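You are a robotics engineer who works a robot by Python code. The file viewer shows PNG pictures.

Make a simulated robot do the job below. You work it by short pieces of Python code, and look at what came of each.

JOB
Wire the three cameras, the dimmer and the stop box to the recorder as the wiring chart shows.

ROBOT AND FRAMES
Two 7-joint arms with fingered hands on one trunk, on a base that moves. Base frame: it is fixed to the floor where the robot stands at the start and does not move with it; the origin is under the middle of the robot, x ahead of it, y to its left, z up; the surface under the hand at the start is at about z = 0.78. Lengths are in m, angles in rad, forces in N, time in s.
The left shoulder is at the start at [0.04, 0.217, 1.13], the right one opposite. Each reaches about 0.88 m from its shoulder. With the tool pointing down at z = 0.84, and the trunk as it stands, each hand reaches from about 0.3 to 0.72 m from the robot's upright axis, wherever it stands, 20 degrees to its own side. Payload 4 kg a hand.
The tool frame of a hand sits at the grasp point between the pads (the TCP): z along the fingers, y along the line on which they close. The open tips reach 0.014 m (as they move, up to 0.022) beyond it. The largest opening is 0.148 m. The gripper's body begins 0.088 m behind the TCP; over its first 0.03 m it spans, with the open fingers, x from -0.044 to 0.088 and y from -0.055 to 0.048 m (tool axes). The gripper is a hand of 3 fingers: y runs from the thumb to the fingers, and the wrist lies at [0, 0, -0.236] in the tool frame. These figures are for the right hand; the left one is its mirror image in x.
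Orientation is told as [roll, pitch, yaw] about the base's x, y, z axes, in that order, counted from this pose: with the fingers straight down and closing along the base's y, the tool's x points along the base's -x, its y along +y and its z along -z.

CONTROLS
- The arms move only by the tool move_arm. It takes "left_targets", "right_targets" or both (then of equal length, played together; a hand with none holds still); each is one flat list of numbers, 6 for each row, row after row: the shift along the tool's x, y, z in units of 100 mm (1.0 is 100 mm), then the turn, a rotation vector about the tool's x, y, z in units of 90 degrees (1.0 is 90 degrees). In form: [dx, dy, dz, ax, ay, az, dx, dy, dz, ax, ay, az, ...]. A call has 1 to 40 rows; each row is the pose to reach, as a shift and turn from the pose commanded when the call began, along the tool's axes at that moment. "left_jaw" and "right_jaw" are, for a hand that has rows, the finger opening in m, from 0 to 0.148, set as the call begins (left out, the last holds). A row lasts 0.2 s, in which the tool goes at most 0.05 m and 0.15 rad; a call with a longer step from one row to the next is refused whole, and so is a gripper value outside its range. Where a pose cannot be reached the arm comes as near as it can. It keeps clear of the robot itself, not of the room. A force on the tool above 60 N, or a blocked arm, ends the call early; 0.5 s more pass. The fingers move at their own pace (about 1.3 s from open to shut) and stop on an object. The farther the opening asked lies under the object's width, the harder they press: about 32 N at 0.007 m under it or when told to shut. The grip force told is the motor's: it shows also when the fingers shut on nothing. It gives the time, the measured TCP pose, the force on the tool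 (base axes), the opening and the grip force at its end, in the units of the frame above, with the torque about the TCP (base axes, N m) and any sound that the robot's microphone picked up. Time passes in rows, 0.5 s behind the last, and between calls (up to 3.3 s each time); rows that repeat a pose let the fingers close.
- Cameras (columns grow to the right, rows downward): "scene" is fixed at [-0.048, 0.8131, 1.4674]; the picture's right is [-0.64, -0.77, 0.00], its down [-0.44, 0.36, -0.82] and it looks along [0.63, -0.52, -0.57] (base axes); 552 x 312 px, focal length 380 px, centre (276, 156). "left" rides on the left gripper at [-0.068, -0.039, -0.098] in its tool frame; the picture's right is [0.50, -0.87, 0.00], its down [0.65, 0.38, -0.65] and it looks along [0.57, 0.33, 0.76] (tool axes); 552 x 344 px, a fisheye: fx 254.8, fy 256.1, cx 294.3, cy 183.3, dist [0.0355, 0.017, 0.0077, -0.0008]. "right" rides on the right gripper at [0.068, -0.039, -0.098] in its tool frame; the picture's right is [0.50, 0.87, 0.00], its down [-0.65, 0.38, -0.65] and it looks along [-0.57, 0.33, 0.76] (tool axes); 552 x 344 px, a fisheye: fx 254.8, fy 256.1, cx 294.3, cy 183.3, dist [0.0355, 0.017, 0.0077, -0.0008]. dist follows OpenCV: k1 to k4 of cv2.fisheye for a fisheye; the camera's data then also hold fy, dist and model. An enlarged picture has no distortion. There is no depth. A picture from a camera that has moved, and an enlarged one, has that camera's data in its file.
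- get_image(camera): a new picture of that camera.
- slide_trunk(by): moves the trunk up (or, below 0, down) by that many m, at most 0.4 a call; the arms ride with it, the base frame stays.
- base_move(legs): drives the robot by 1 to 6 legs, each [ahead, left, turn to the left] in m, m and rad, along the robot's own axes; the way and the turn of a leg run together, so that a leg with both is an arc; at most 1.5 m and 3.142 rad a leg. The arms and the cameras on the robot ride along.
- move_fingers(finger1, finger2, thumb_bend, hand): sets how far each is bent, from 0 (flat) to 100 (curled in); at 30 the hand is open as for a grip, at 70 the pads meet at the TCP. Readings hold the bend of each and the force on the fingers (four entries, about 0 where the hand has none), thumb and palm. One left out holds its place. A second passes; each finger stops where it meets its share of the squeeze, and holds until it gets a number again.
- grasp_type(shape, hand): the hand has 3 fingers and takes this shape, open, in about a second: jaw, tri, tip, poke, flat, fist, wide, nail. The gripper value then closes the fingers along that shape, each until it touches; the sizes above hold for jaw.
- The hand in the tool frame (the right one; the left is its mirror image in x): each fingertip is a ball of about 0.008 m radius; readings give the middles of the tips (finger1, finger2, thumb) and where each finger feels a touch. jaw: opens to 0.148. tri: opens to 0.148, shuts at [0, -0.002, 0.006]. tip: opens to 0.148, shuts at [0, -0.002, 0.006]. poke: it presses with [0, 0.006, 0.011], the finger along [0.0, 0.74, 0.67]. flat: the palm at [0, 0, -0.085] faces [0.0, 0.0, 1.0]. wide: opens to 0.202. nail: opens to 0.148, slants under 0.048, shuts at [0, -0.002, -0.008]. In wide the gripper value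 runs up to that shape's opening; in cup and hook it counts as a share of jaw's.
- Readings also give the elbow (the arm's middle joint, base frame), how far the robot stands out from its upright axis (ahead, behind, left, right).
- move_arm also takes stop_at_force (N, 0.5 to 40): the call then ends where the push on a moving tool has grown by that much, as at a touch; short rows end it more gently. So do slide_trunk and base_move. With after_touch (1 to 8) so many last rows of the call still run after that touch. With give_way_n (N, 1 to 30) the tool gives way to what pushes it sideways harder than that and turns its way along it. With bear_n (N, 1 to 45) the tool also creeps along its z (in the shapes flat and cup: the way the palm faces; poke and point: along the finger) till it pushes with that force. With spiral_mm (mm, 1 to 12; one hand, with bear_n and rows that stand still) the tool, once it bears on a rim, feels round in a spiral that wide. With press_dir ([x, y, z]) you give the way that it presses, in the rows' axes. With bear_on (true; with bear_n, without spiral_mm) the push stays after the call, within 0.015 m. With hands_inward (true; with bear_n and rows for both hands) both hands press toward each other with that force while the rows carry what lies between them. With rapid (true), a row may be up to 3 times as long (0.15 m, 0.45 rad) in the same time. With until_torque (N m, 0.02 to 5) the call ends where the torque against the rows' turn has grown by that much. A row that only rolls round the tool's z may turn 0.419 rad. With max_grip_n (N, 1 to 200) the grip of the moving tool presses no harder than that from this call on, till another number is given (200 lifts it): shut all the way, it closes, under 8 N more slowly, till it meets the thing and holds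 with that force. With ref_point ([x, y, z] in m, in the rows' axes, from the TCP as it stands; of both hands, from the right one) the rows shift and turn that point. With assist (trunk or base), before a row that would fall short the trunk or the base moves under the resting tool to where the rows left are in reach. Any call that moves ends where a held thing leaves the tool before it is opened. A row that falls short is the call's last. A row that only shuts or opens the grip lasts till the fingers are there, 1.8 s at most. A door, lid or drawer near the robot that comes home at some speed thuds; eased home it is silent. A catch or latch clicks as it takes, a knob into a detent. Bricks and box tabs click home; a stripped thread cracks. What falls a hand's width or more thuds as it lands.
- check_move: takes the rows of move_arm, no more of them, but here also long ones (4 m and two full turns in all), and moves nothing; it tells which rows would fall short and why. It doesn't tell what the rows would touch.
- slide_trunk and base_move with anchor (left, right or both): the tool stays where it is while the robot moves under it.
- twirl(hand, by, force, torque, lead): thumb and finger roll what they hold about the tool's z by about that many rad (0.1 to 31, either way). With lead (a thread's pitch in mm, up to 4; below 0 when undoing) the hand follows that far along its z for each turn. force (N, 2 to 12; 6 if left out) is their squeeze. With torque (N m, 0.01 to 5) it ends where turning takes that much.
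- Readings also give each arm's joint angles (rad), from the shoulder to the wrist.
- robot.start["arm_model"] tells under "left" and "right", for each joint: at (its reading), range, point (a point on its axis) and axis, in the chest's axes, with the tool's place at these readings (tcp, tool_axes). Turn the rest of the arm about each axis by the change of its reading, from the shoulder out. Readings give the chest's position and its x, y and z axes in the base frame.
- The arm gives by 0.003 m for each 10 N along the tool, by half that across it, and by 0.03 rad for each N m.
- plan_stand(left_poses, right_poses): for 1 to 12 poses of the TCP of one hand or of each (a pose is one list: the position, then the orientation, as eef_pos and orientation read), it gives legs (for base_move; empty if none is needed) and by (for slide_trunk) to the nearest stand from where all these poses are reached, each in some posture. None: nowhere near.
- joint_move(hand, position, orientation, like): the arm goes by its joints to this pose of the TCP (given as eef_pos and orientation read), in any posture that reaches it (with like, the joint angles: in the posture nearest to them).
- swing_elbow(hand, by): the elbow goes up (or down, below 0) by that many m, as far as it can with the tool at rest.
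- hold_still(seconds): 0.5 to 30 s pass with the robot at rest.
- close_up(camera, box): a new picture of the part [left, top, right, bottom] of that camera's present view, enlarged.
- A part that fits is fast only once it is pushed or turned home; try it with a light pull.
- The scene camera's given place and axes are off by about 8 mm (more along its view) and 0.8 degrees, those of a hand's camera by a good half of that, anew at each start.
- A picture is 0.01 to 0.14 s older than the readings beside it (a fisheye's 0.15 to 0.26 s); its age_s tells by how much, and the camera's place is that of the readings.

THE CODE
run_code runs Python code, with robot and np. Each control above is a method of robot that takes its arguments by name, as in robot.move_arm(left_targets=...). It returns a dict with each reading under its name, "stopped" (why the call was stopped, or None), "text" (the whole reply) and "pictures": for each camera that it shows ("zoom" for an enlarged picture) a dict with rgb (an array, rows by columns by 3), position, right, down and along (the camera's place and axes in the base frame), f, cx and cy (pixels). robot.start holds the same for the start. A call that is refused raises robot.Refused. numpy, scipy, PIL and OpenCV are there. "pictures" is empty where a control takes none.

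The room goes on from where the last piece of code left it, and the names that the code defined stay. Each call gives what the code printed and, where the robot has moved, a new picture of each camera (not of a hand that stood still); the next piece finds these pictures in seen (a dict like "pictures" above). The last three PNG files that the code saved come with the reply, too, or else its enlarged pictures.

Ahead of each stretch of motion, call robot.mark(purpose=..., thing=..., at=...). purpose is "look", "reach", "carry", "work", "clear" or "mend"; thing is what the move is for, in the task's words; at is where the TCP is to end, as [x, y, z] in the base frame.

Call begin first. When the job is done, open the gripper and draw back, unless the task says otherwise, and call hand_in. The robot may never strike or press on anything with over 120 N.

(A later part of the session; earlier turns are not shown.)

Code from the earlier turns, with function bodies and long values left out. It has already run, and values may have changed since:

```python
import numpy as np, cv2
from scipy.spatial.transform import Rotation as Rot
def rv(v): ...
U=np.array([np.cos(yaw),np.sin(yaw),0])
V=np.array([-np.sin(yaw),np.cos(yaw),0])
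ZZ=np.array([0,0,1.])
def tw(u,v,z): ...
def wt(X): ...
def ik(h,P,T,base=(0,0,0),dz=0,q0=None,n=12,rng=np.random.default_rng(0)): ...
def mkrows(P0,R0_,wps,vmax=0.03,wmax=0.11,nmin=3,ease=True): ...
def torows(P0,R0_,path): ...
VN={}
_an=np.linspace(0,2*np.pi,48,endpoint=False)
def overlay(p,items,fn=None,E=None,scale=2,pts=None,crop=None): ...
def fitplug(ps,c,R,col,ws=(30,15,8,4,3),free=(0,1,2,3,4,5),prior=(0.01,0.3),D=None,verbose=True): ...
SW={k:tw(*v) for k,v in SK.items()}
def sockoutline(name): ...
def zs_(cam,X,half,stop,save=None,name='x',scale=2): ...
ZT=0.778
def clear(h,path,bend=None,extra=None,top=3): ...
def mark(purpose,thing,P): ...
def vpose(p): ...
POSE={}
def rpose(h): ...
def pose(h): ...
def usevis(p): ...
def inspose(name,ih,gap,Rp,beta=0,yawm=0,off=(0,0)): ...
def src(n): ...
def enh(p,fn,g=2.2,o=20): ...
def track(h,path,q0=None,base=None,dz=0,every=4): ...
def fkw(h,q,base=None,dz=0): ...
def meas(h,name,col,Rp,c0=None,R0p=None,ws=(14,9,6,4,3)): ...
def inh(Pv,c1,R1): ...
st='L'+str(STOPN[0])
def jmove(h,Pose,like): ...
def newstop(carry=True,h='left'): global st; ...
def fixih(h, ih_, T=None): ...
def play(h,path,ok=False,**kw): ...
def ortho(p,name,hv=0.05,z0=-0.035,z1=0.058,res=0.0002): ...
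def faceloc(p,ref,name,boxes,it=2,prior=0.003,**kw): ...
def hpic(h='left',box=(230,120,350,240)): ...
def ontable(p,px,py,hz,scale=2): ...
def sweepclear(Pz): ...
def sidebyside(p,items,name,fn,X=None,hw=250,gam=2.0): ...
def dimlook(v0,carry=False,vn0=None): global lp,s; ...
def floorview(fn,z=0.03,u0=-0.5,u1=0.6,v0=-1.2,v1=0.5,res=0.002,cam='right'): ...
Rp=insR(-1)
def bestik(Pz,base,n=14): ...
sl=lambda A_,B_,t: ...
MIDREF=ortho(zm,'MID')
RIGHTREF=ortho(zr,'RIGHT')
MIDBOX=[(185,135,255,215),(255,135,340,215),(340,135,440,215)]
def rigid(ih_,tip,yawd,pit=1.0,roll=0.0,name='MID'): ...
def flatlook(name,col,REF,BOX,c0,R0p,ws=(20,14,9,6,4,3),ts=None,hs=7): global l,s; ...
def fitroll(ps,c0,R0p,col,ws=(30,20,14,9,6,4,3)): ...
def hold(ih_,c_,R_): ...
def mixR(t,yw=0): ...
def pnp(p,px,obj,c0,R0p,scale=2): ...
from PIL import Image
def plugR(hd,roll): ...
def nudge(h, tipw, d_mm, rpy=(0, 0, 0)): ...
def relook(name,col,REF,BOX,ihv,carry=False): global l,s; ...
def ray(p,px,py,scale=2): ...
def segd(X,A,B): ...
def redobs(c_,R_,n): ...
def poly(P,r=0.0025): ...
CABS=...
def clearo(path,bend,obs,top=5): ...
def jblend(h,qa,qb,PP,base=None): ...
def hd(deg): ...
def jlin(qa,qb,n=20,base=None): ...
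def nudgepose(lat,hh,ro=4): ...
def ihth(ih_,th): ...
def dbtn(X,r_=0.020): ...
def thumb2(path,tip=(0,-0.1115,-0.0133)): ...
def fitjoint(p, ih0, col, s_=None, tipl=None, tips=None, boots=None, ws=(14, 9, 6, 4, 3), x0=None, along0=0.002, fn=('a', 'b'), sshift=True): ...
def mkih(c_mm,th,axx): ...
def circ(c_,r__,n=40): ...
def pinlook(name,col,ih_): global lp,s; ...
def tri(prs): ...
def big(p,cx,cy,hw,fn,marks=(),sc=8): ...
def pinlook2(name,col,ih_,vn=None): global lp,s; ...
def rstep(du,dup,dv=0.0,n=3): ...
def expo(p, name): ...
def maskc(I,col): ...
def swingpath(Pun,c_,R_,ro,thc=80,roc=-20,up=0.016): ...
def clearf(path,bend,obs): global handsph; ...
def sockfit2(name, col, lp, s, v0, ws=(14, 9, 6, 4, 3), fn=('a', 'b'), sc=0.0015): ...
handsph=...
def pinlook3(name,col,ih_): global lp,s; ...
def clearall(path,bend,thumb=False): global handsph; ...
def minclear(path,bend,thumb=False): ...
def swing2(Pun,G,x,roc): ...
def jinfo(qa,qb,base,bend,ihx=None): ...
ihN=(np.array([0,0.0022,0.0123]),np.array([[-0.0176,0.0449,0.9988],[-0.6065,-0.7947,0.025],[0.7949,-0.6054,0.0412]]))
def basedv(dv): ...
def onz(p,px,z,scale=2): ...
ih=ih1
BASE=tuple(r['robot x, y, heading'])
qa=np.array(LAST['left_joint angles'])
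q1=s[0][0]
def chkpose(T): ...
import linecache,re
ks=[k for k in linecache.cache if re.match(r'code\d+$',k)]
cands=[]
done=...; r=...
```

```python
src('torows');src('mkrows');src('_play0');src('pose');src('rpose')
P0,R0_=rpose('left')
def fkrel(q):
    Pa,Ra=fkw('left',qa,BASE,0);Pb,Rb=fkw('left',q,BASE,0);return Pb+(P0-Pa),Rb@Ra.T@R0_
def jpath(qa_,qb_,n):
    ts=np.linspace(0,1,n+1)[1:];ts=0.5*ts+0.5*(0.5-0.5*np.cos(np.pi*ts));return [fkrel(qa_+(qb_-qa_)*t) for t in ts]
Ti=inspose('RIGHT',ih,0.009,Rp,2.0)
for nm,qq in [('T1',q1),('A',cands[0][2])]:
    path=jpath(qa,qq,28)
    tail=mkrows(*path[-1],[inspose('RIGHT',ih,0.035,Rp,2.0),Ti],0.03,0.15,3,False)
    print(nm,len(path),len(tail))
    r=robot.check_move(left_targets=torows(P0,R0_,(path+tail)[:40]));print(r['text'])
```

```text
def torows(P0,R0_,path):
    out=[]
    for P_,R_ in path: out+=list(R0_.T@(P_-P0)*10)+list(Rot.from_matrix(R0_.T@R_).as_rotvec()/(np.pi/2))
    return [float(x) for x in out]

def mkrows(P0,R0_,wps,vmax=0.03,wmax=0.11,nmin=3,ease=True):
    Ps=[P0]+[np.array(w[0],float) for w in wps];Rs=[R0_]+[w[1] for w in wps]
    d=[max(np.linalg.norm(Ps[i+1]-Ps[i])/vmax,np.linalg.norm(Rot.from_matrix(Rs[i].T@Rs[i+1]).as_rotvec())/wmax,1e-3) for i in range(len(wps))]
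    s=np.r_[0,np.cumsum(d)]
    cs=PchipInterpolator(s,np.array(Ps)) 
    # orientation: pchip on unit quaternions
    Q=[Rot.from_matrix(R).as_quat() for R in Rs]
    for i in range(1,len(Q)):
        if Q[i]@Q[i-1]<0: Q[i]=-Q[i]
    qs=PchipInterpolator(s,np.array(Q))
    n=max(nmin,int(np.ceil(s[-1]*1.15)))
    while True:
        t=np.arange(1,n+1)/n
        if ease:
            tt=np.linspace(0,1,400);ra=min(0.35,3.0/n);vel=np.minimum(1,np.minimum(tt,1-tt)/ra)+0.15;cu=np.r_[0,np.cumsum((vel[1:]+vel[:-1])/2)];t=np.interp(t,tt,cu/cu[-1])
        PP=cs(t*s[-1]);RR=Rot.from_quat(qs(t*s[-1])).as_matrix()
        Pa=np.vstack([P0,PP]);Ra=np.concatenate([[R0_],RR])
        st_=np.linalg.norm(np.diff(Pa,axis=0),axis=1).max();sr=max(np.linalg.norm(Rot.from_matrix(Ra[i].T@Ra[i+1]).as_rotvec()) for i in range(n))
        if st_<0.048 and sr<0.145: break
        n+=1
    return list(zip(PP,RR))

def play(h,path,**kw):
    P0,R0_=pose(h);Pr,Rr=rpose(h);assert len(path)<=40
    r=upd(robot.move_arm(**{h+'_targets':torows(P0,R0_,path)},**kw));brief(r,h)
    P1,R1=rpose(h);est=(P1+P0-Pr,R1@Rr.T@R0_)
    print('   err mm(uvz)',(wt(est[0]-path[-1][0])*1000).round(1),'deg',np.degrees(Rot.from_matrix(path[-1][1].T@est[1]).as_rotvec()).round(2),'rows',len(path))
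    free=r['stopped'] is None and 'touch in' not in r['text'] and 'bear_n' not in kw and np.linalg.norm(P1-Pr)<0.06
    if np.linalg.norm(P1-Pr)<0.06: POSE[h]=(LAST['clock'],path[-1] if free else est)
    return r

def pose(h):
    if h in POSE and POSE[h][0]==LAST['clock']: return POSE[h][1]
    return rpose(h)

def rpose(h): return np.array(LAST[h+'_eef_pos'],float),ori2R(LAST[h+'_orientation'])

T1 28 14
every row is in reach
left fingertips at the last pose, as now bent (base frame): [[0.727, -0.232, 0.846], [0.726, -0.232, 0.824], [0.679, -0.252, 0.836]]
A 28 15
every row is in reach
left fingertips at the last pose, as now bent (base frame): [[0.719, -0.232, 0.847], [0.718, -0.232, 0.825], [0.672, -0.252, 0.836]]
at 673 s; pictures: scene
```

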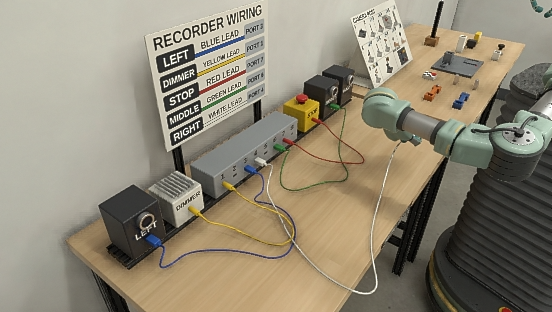

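```python
POSE.pop('left',None)
path=jpath(qa,q1,26)
st_=[np.linalg.norm(Rot.from_matrix(a[1].T@b[1]).as_rotvec()) for a,b in zip([(P0,R0_)]+path,path)];print(max(st_))
clear('left',path,(67,68,100))
rr=robot.check_move(left_targets=torows(P0,R0_,path));print(rr['text'])
assert max(st_)<0.148 and 'every row' in rr['text']
mark('carry','white plug',path[-1][0])
r=play('left',path)
print(r['left_finger forces'],r.get('left_touch'),r.get('heard'))
newstop();zp=hpic();Pv=vpose(zp)
c5,R5,Es=fitplug([zp],Pv[0]+Pv[1]@ih[0],Pv[1]@ih[1],'w',ws=(15,8,5,3))
overlay(zp,[(c5,R5,'w')],'a',E=Es[0],scale=2)
ih1=inh(Pv,c5,R5);ih1=fixih('left',ih1);print((ih1[0]*1000).round(1))
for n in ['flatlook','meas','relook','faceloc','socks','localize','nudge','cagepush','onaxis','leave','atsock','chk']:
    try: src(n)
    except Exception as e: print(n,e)
print(MIDBOX)
```

```text
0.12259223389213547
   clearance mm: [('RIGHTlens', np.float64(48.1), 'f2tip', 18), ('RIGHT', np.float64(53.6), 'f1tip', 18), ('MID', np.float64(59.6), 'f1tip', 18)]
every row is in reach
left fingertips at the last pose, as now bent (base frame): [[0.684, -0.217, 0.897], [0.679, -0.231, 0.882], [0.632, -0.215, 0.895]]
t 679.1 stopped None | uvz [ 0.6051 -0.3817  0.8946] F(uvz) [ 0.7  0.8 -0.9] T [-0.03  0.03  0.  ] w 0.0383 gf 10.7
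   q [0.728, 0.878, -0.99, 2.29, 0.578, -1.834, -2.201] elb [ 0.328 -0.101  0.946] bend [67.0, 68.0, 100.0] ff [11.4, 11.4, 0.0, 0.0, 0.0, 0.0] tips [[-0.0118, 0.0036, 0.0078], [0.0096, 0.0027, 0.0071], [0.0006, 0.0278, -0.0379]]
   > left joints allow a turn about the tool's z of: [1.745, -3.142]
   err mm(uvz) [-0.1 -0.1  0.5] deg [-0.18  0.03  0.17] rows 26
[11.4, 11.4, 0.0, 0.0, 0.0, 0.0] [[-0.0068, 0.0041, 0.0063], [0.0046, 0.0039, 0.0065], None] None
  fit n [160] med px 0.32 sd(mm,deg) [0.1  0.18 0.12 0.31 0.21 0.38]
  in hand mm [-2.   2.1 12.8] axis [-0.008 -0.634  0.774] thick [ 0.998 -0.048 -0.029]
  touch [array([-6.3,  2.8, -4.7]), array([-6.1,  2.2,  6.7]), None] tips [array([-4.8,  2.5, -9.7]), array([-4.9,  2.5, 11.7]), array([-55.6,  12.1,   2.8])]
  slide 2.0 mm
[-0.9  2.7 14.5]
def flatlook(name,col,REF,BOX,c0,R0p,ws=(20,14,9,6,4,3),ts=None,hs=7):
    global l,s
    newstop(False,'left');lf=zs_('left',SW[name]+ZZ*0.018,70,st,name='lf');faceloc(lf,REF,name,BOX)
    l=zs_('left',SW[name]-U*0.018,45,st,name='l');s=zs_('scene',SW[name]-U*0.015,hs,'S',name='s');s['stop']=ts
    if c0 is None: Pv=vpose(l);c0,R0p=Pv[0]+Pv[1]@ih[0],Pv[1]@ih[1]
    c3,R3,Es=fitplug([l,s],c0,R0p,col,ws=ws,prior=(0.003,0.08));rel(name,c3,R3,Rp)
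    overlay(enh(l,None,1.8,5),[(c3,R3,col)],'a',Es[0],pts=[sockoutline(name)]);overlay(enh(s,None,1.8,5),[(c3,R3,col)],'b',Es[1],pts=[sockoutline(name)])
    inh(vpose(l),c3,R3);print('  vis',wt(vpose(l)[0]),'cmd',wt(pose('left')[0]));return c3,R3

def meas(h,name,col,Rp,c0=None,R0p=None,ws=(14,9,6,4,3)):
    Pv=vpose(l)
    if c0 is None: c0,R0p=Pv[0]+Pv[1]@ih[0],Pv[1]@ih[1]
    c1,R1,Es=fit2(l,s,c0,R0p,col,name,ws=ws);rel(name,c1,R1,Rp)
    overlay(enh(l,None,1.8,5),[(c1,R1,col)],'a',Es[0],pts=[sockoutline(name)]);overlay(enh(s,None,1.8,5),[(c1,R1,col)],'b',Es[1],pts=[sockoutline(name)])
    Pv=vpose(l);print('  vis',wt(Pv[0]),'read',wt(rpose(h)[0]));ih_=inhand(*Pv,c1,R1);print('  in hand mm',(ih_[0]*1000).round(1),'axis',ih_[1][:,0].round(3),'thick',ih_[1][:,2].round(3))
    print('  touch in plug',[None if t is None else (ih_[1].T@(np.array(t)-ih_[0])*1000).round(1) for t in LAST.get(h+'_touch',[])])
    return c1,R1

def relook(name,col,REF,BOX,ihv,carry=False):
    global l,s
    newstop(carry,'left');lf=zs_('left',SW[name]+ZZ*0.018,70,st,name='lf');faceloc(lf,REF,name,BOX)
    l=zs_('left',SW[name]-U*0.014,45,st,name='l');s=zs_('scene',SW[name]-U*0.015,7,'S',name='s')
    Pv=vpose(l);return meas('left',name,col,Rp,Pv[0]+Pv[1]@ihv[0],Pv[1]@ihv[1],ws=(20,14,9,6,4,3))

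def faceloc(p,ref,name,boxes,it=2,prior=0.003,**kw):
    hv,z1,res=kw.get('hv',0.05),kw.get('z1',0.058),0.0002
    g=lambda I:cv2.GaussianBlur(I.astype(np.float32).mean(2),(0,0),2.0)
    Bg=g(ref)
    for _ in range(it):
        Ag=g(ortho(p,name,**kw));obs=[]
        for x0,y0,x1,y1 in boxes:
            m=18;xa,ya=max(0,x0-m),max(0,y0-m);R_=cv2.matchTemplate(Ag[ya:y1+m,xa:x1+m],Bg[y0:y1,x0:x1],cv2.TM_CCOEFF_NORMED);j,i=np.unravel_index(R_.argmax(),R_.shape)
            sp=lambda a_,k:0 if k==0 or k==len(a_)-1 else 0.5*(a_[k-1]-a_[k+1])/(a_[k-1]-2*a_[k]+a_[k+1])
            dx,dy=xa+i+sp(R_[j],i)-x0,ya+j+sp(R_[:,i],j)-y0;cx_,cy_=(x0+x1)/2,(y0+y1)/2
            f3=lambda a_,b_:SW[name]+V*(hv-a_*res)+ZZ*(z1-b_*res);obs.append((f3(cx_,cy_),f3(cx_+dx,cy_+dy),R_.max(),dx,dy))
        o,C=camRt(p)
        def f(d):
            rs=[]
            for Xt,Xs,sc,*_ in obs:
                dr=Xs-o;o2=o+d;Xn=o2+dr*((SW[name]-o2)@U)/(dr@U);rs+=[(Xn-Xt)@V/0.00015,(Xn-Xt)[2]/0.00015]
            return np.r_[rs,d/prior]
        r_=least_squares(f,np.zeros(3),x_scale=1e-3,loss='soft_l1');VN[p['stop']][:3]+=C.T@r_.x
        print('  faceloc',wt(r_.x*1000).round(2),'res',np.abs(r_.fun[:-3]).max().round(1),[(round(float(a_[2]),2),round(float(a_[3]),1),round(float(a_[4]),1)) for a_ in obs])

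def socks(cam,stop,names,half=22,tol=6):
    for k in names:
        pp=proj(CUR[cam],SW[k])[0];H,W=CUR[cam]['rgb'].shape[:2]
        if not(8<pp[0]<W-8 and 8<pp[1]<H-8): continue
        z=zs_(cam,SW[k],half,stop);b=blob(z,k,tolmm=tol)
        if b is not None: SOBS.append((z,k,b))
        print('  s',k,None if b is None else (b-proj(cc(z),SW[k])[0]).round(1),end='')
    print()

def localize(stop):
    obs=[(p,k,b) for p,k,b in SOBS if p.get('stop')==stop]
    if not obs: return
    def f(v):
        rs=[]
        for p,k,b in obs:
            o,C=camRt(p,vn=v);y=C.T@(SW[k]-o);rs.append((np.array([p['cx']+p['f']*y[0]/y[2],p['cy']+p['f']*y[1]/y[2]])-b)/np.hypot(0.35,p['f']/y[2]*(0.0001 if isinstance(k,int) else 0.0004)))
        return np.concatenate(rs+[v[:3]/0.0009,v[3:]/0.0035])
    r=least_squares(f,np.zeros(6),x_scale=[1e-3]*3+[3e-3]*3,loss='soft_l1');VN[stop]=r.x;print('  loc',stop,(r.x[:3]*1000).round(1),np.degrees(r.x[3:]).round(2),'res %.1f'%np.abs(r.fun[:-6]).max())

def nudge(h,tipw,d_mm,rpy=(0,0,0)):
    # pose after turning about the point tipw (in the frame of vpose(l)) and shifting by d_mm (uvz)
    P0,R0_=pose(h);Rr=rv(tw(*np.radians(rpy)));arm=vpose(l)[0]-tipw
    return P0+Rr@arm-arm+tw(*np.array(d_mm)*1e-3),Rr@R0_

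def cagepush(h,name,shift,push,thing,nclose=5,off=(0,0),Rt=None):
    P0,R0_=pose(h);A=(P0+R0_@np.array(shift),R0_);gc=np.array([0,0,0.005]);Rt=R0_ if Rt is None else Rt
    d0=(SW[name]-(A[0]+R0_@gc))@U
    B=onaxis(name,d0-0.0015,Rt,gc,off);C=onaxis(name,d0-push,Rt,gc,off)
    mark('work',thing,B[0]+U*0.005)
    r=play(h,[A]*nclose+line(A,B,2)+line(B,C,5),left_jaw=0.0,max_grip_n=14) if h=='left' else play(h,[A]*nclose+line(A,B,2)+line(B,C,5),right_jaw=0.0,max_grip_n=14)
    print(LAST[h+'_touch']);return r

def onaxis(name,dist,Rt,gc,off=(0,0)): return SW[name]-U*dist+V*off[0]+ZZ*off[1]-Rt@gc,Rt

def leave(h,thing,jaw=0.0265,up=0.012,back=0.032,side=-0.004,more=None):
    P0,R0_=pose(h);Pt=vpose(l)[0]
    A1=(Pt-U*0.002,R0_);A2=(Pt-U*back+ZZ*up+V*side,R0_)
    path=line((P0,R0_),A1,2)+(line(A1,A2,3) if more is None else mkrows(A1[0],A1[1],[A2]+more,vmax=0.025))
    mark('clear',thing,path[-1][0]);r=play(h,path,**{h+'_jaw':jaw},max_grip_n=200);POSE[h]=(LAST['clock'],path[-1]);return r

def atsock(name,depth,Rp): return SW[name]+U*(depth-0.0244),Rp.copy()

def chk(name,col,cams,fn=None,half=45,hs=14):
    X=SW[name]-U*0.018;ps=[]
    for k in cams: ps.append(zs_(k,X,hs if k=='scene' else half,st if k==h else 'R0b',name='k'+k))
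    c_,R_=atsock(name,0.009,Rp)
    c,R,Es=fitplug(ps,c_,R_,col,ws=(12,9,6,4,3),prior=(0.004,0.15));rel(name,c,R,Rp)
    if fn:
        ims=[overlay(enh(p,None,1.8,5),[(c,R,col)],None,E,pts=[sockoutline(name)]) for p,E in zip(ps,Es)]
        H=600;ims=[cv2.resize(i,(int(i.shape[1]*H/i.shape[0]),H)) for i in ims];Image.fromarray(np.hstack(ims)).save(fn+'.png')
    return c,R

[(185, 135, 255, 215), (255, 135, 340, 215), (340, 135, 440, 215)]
at 679 s; pictures: scene, left, a.png
```

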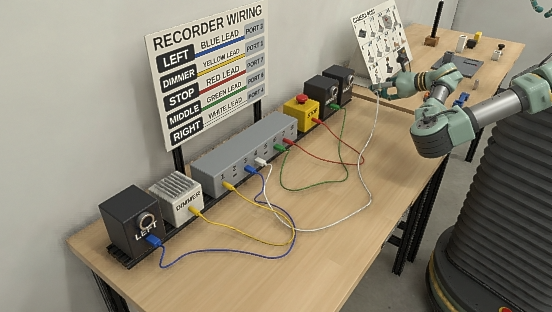

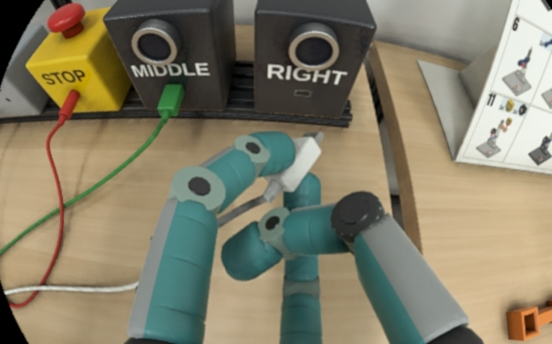

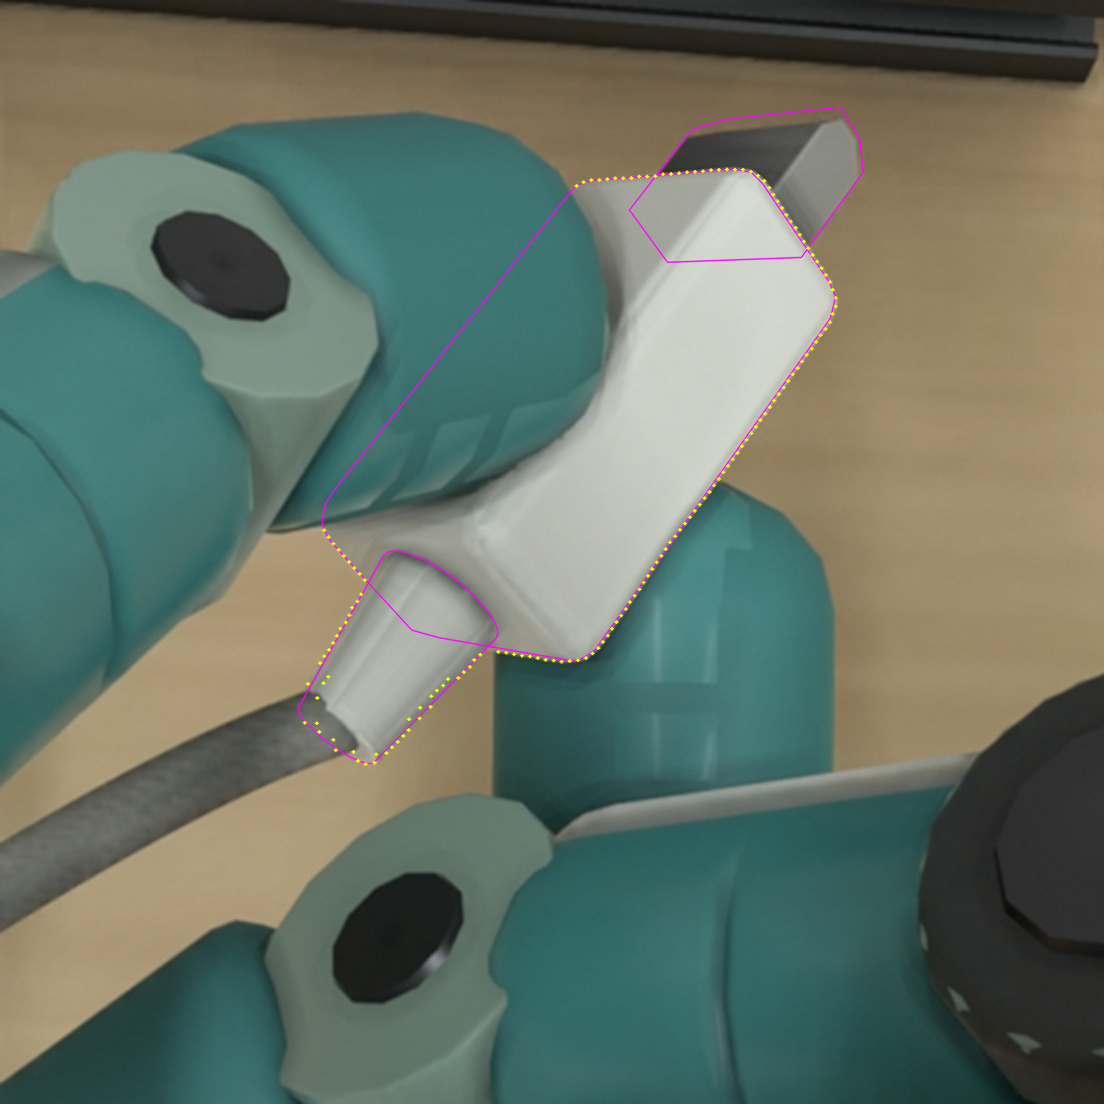

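```python
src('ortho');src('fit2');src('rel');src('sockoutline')
lf=zs_('left',SW['RIGHT']+ZZ*0.018,55,st,name='lf')
O=ortho(lf,'RIGHT')
print(O.shape,RIGHTREF.shape,MIDREF.shape)
Image.fromarray(np.hstack([RIGHTREF,O]).astype(np.uint8)).save('a.png')
overlay(enh(lf,None,1.8,5),[],'b',pts=[sockoutline('RIGHT')])
```

```text
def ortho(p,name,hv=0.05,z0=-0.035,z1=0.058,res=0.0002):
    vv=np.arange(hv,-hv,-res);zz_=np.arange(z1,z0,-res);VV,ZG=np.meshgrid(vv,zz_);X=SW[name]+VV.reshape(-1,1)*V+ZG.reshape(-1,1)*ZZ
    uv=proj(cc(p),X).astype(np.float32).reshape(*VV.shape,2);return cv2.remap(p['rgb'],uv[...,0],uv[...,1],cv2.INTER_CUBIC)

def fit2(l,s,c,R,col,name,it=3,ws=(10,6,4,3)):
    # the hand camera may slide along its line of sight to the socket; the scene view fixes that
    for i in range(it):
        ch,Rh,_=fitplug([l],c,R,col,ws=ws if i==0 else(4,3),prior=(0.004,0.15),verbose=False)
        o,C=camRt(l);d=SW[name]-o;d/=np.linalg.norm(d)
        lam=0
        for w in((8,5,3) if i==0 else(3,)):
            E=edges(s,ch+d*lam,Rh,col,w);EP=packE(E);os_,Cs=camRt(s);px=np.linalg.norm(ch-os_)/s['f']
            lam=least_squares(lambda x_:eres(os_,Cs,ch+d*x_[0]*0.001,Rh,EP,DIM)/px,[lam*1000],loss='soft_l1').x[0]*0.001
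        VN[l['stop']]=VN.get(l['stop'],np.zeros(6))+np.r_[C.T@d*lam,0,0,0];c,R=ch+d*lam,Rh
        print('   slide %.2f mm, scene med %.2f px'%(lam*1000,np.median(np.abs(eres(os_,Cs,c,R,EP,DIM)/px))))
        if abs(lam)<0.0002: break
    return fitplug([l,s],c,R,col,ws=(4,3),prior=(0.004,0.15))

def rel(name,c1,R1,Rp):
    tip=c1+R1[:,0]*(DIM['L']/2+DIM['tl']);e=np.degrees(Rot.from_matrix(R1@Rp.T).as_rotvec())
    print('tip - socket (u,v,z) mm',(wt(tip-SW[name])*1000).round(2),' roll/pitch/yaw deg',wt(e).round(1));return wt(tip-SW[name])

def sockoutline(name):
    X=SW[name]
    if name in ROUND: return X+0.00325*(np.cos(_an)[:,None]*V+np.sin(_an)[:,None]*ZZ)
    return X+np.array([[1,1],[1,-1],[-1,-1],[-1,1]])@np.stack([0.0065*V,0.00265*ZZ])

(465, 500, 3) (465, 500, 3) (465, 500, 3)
at 679 s; pictures: a.png, b.png
```

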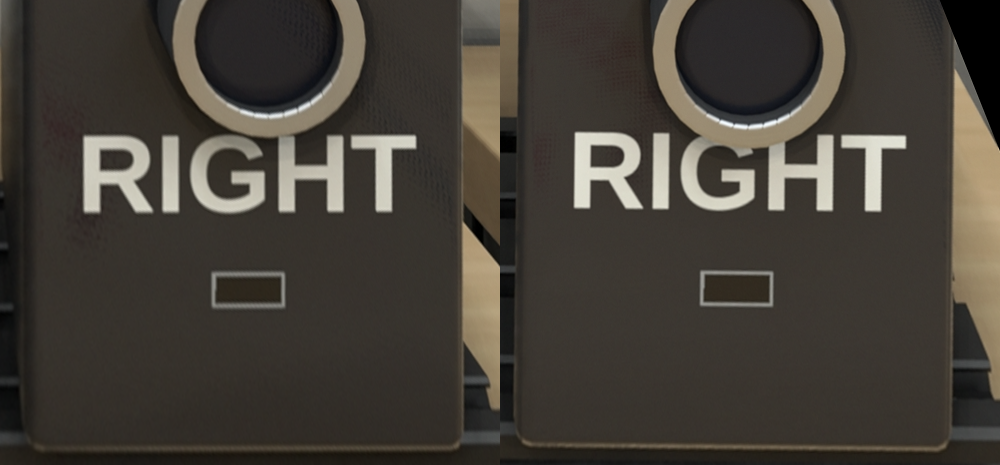

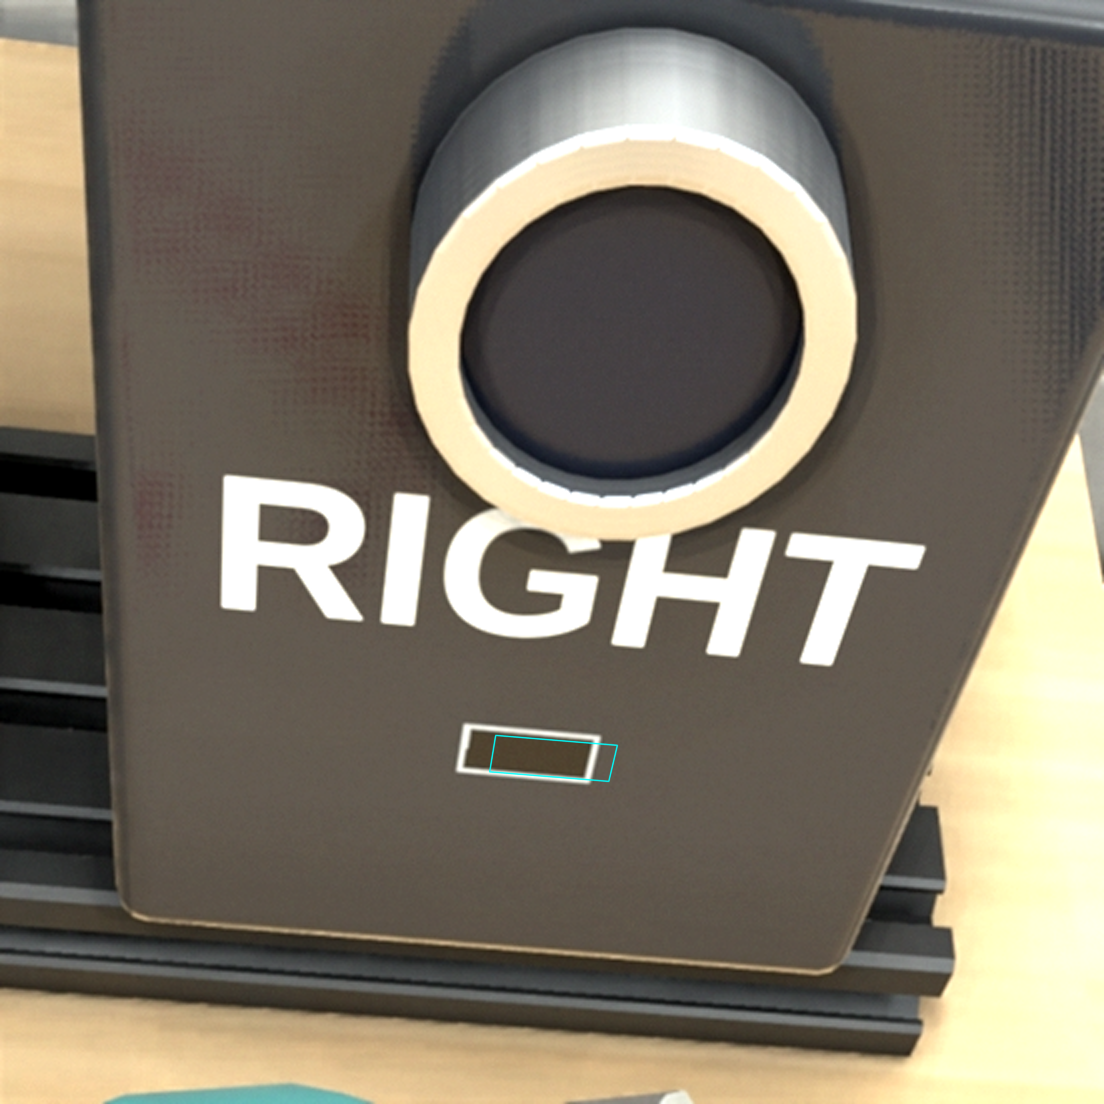

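```python
def rimc(I):
    g=I.astype(float).mean(2);px=g[282:297,190:300].mean(0);py=g[255:325,225:260].mean(1)
    def two(p,o):
        p=p-np.median(p);i=np.argsort(-p)[0];m=np.abs(np.arange(len(p))-i)>15;j=np.argmax(np.where(m,p,-99))
        cs=[]
        for k in sorted([i,j]):
            w=np.clip(p[k-4:k+5],0,None)**2;cs.append(o+k-4+(w*np.arange(9)).sum()/w.sum())
        return cs
    return two(px,190),two(py,255)
print(rimc(RIGHTREF),rimc(O),rimc(MIDREF))
xs,ys=rimc(RIGHTREF);dx,dy=250-np.mean(xs),290-np.mean(ys);print(dx,dy)
RIGHTREF2=cv2.warpAffine(RIGHTREF,np.float32([[1,0,dx],[0,1,dy]]),(500,465),flags=cv2.INTER_CUBIC,borderMode=cv2.BORDER_REPLICATE)
RIGHTBOX=[(75,128,187,220),(187,158,345,220),(348,128,425,220)]
faceloc(lf,RIGHTREF2,'RIGHT',RIGHTBOX+[(205,262,295,318)])
O=ortho(lf,'RIGHT');print(rimc(O))
print(wt(vpose(lf)[0]),wt(rpose('left')[0]))
```

```text
([np.float64(213.100309824259), np.float64(282.8012807132737)], [np.float64(273.6346881324136), np.float64(305.33755527218074)]) ([np.float64(201.44529474641178), np.float64(271.0108087773616)], [np.float64(272.3748329611159), np.float64(304.06426966409754)]) ([np.float64(214.88654104437737), np.float64(284.5073443147351)], [np.float64(274.8395958910612), np.float64(306.4295785367707)])
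2.049204731233658 0.5138782977028313
  faceloc [-0.27 -2.42 -0.16] res 2.9 [(0.99, -11.6, -4.2), (0.99, -12.1, -2.4), (1.0, -12.5, -0.8), (0.99, -13.8, -1.8)]
  faceloc [ 0.01 -0.   -0.02] res 2.9 [(0.99, 0.5, -2.2), (1.0, 0.2, -0.4), (1.0, 0.0, 1.2), (0.99, -1.5, 0.3)]
([np.float64(213.81580389509008), np.float64(283.3931500411221)], [np.float64(274.4229295133906), np.float64(306.16503640259936)])
[ 0.6057 -0.3818  0.8936] [ 0.6051 -0.3817  0.8946]
at 679 s; pictures: none, as the robot has not moved
```

```python
Rm=Rot.from_matrix([ih[1],ih1[1],ih1[1]]).mean().as_matrix()
ih=(0.5*(ih1[0]+np.array([-0.0015,0.0023,0.0135])),Rm);print((ih[0]*1000).round(1),ih[1].round(3))
usevis(lf)
Ti=inspose('RIGHT',ih,0.009,Rp,2.0)
Tm=hold(ih,tw(0.655,-0.391,0.850),plugR(-8,-10))
P0,R0_=pose('left')
path=mkrows(P0,R0_,[Tm,inspose('RIGHT',ih,0.024,Rp,2.0),Ti],0.018,0.09,3,True);path+=[path[-1]]*4
clear('left',path,(67,68,100));clearo(path,(67,68,100),CABS)
tipi=ih[0]+ih[1][:,0]*0.0241
print([ (wt(P_+R_@tipi-SW['RIGHT'])*1000).round(0).tolist() for P_,R_ in path[::2]])
track('left',path)
print(len(path),robot.check_move(left_targets=torows(P0,R0_,path))['text'])
```

```text
[-1.2  2.5 14. ] [[-0.005 -0.047  0.999]
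 [-0.627 -0.778 -0.04 ]
 [ 0.779 -0.627 -0.026]]
  visual-read tcp mm [ 0.6 -0.1 -1. ] [-0.02  0.04  0.01]
   clearance mm: [('table', np.float64(7.2), 'f2base', 12), ('RIGHTlens', np.float64(28.5), 'f1tip', 13), ('RIGHT', np.float64(33.1), 'f1tip', 13)]
   things mm: [('gcab', 109.1, 'f2tip', 13), ('r1cab', 126.9, 'f2dip', 10), ('r2cab', 301.0, 'f1pip', 0), ('g1cab', 393.6, 'f1pip', 0)]
[[-81.0, 1.0, 52.0], [-75.0, 0.0, 47.0], [-66.0, -1.0, 39.0], [-56.0, -1.0, 29.0], [-44.0, -1.0, 18.0], [-32.0, 1.0, 4.0], [-15.0, -0.0, 0.0], [-9.0, -0.0, 0.0], [-9.0, -0.0, 0.0]]
    3 [ 0.69  0.68 -1.07  2.13  0.38 -2.08 -2.19] elb [ 0.34 -0.16  0.91] m 0.38 dq 0.08
    7 [ 0.71  0.47 -1.15  1.8   0.22 -2.29 -2.2 ] elb [ 0.34 -0.23  0.88] m 0.57 dq 0.09
    11 [ 0.77  0.28 -1.2   1.34  0.16 -2.37 -2.22] elb [ 0.36 -0.31  0.88] m 0.49 dq 0.09
    15 [ 0.8   0.27 -1.22  1.27  0.16 -2.32 -2.22] elb [ 0.36 -0.31  0.89] m 0.55 dq 0.00
    17 [ 0.8   0.27 -1.22  1.27  0.16 -2.32 -2.22] elb [ 0.36 -0.31  0.89] m 0.55 dq 0.00
18 every row is in reach
left fingertips at the last pose, as now bent (base frame): [[0.755, -0.226, 0.847], [0.754, -0.226, 0.825], [0.707, -0.248, 0.836]]
at 679 s; pictures: scene
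```

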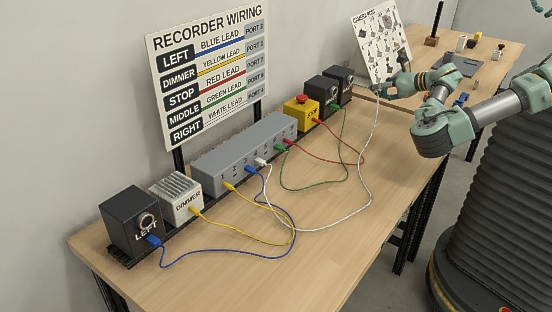

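```python
NB={'nbtable':([0.29,-1.6,0],[0.85,-0.48,ZT]),'orange':([0.47,-0.75,0],[0.51,-0.635,0.805]),'bluep':([0.36,-0.75,0],[0.40,-0.63,0.805]),'board':([0.69,-0.9,0],[0.85,-0.595,1.05])}
clear('left',path,(67,68,100),extra=NB,top=7)
print([(s_[0],(np.array(s_[1])*1000).round(0).tolist(),s_[2]) for s_ in handsph('left',(67,68,100)) if s_[0][:2] not in('f1','f2','th') or 'base' in s_[0]])
print(wt(Ti[0]-Ti[1][:,2]*0.236),wt(Ti[1][:,2]),wt(Ti[1][:,1]))
TiN=inspose('RIGHT',ihN,0.009,Rp,2.0);print(wt(TiN[0]-TiN[1][:,2]*0.236))
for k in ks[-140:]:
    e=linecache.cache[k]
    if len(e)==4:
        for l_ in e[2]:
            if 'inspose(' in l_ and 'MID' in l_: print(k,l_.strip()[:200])
z1=robot.close_up(camera='scene',box=[340,50,520,170])['pictures']['zoom'];z1['cam']='scene';z1['stop']=None
Pr=rpose('left');W_=Pr[0]-Pr[1][:,2]*0.236
circ=lambda c,r_: c+r_*(np.cos(_an)[:,None]*np.array(z1['right'])+np.sin(_an)[:,None]*np.array(z1['down']))
overlay(z1,[],'a',pts=[W_,circ(W_,0.05),circ(W_,0.06)])
```

```text
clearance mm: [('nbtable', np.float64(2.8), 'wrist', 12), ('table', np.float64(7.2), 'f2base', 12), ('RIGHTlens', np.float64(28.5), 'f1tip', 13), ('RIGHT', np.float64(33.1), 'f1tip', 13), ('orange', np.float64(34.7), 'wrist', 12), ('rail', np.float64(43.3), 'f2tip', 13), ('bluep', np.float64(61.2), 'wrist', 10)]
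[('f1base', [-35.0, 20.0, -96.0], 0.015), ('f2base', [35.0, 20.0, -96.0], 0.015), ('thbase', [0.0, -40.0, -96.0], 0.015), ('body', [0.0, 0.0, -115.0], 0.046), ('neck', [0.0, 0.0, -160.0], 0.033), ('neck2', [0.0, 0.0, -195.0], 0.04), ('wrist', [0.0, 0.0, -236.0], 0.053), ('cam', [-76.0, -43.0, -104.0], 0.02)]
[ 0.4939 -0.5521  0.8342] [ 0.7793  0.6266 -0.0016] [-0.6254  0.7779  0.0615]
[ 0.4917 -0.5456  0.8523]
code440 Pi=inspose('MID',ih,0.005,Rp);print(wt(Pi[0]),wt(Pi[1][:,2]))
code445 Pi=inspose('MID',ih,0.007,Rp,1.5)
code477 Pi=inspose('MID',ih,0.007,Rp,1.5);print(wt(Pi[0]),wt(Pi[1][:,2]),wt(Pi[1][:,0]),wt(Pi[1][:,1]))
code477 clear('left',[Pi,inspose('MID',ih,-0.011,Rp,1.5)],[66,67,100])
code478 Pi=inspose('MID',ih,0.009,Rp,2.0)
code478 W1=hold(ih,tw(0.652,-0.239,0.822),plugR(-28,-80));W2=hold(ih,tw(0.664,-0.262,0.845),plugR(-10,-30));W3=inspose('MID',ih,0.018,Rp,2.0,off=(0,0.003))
at 679 s; pictures: a.png
```

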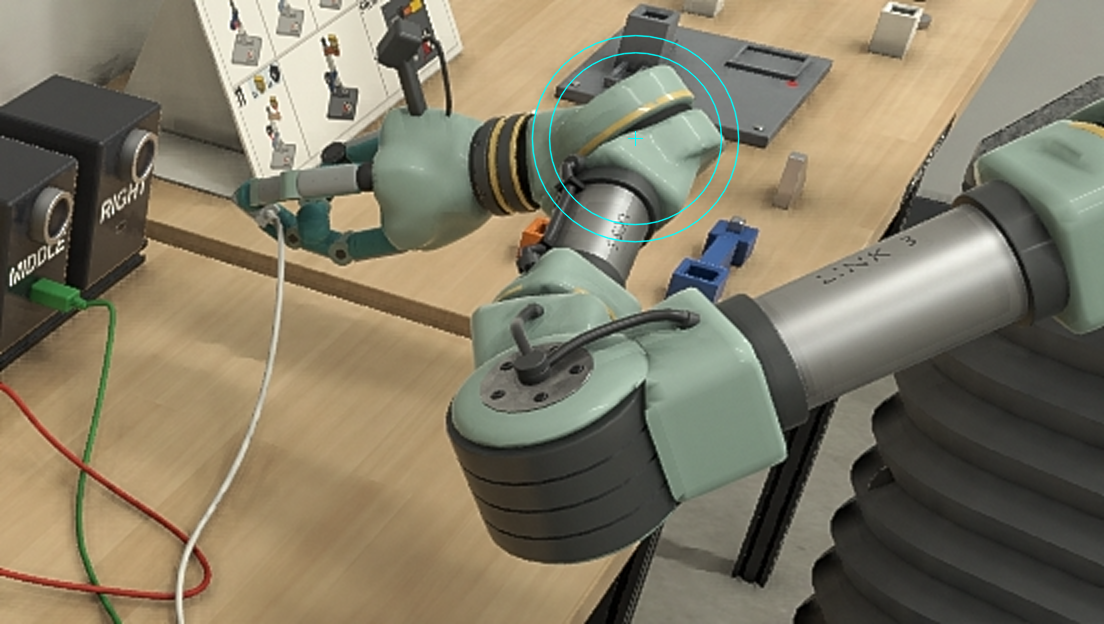

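```python
Rq=plugR(0,-1.5)
Ti=inspose('RIGHT',ih,0.009,Rq,3.0)
Tm=hold(ih,tw(0.655,-0.391,0.851),rv(V*np.radians(2))@plugR(-8,-12))
P0,R0_=pose('left')
path=mkrows(P0,R0_,[Tm,inspose('RIGHT',ih,0.024,Rq,3.0,off=(0,0.001)),Ti],0.018,0.09,3,True);path+=[path[-1]]*4
clear('left',path,(67,68,100),extra=NB,top=5)
track('left',path,every=8)
mark('carry','white plug',Ti[0])
r=play('left',path)
print(r['left_finger forces'],r.get('left_touch'),r.get('heard'))
newstop(False);lf=zs_('left',SW['RIGHT']+ZZ*0.018,70,st,name='lf')
O=ortho(lf,'RIGHT');Image.fromarray(np.hstack([RIGHTREF2,O]).astype(np.uint8)).save('a.png')
l=zs_('left',SW['RIGHT']-U*0.018,45,st,name='l');s=zs_('scene',SW['RIGHT']-U*0.015,9,'S',name='s')
Pv=vpose(l)
overlay(enh(l,None,1.8,5),[(Pv[0]+Pv[1]@ih[0],Pv[1]@ih[1],'w')],'b',pts=[sockoutline('RIGHT')]);overlay(enh(s,None,1.8,5),[(Pv[0]+Pv[1]@ih[0],Pv[1]@ih[1],'w')],'c',pts=[sockoutline('RIGHT')])
```

```text
clearance mm: [('table', np.float64(9.2), 'f2pip', 13), ('nbtable', np.float64(10.7), 'wrist', 13), ('RIGHTlens', np.float64(28.0), 'f1tip', 13), ('RIGHT', np.float64(32.9), 'f1tip', 13), ('orange', np.float64(37.6), 'wrist', 12)]
    7 [ 0.72  0.47 -1.13  1.82  0.28 -2.31 -2.2 ] elb [ 0.35 -0.23  0.88] m 0.55 dq 0.09
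    15 [ 0.81  0.27 -1.22  1.29  0.21 -2.33 -2.21] elb [ 0.37 -0.31  0.89] m 0.53 dq 0.00
    17 [ 0.81  0.27 -1.22  1.29  0.21 -2.33 -2.21] elb [ 0.37 -0.31  0.89] m 0.53 dq 0.00
t 683.6 stopped None | uvz [ 0.6775 -0.4017  0.8359] F(uvz) [ 0.6  0.5 -0.1] T [ 0.01 -0.   -0.03] w 0.0382 gf 11.4
   q [0.808, 0.304, -1.201, 1.365, 0.218, -2.367, -2.218] elb [ 0.364 -0.297  0.884] bend [67.0, 68.0, 100.0] ff [11.3, 11.6, 0.1, 0.1, 0.0, 0.0] tips [[-0.0118, 0.0036, 0.0078], [0.0096, 0.0027, 0.0071], [0.0006, 0.0278, -0.0379]]
   > left joints allow a turn about the tool's z of: [1.571, -4.189]
   err mm(uvz) [0.2 2.4 0.2] deg [ 0.14  0.12 -0.25] rows 18
[11.3, 11.6, 0.1, 0.1, 0.0, 0.0] [[-0.0069, 0.0037, 0.0069], [0.005, 0.0037, 0.0065], None] None
at 684 s; pictures: scene, left, a.png, b.png, c.png
```

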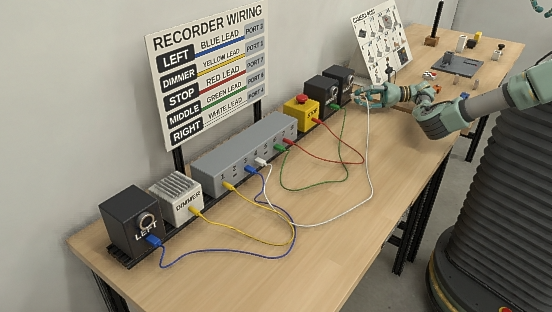

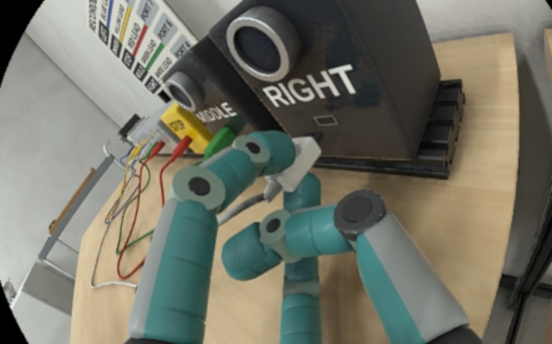

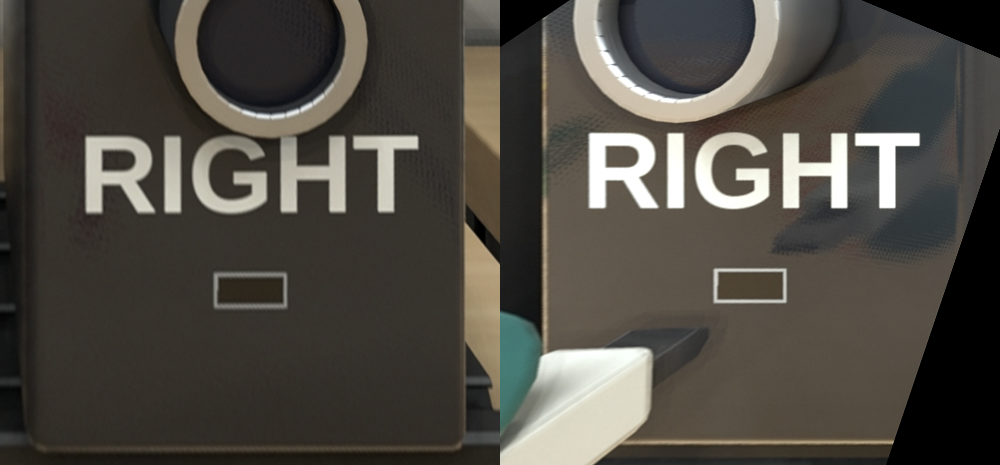

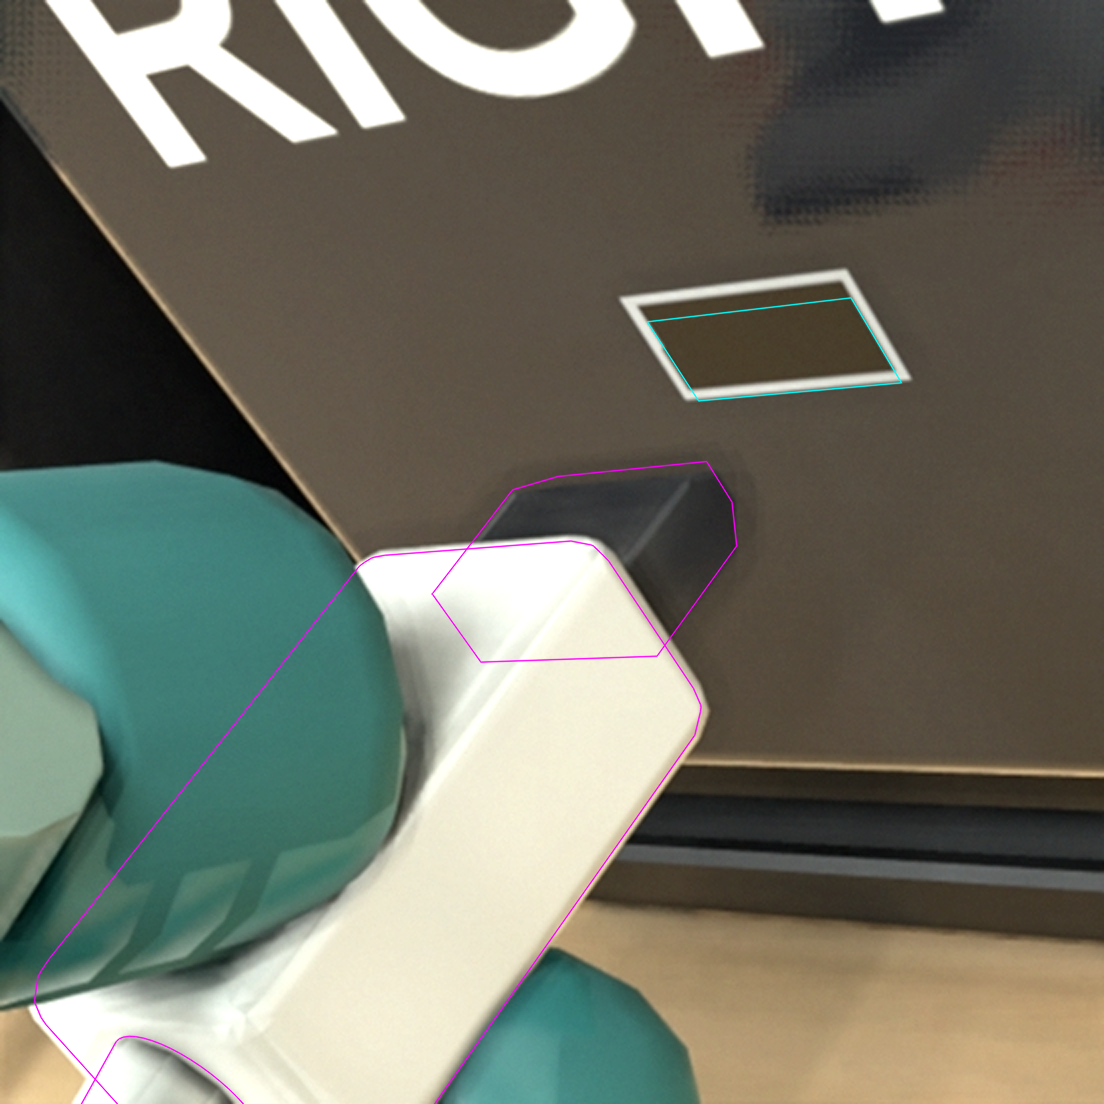

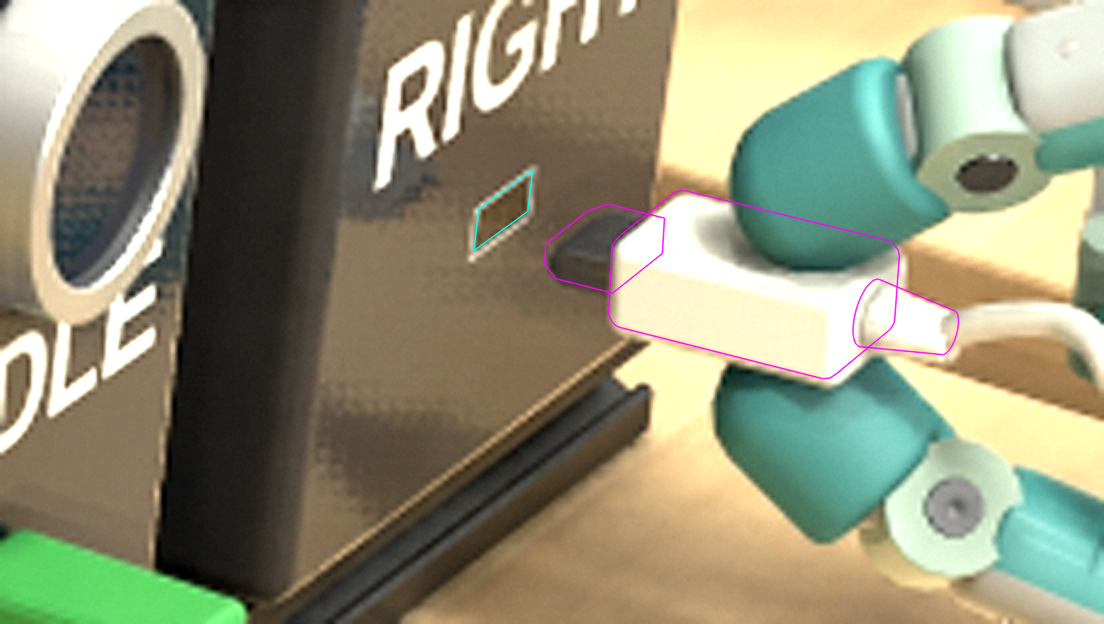

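```python
VN['SR']=np.zeros(6)
sf=zs_('scene',SW['RIGHT']+ZZ*0.012,13,'S',name='sf');sf['stop']='SR'
faceloc(sf,RIGHTREF2,'RIGHT',[(205,262,295,318),(75,128,187,220),(187,150,345,220)])
Os=ortho(sf,'RIGHT');print(rimc(Os),VN['SR']*1000)
RB2=[(75,128,187,220),(187,140,345,220),(348,128,425,220),(205,262,295,318)]
faceloc(lf,RIGHTREF2,'RIGHT',RB2);O=ortho(lf,'RIGHT');print(rimc(O))
Image.fromarray(np.hstack([Os,O]).astype(np.uint8)).save('c.png')
s['stop']='SR'
l=zs_('left',SW['RIGHT']-U*0.022,55,st,name='l')
c1,R1=meas('left','RIGHT','w',Rp,ws=(14,9,6,4,3))
```

```text
faceloc [ 0.22 -0.87  0.06] res 0.7 [(0.92, -1.6, 1.6), (0.98, -2.6, 1.2), (0.98, -2.0, 1.6)]
  faceloc [ 0.24 -0.49 -0.25] res 0.6 [(0.92, 0.4, 0.1), (0.98, -0.4, -0.2), (0.98, 0.1, 0.1)]
([np.float64(215.7646016321121), np.float64(286.9672604406207)], [np.float64(274.259734668553), np.float64(305.9650039991447)]) [ 0.4563 -0.6232  1.2215  0.      0.      0.    ]
  faceloc [-0.62 -0.25 -0.42] res 3.3 [(0.99, 3.2, -4.0), (0.99, 2.3, -3.9), (0.99, 1.5, -3.0), (0.98, -0.3, -4.7)]
  faceloc [-0.02 -0.01  0.01] res 3.4 [(0.99, 0.3, -0.3), (0.99, 0.3, -0.1), (0.99, 0.2, 0.6), (0.98, -2.5, -0.1)]
([np.float64(212.6754544586364), np.float64(282.4165480177352)], [np.float64(274.10435896009636), np.float64(305.5600760089398)])
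   slide 3.35 mm, scene med 1.75 px
   slide 0.10 mm, scene med 1.63 px
  fit n [156, 85] med px 0.69 sd(mm,deg) [0.06 0.05 0.03 0.46 0.12 0.16]
tip - socket (u,v,z) mm [-9.38  2.16 -0.57]  roll/pitch/yaw deg [-3.4  3.8  0.6]
  vis [ 0.6788 -0.3999  0.8327] read [ 0.6775 -0.4017  0.8359]
  in hand mm [-2.9  1.6 11.4] axis [ 0.013 -0.619  0.785] thick [ 0.997 -0.051 -0.057]
  touch in plug [array([-4.9,  1.4, -3.8]), array([-5.1,  0.8,  8.1]), None]
at 684 s; pictures: c.png, a.png, b.png
```

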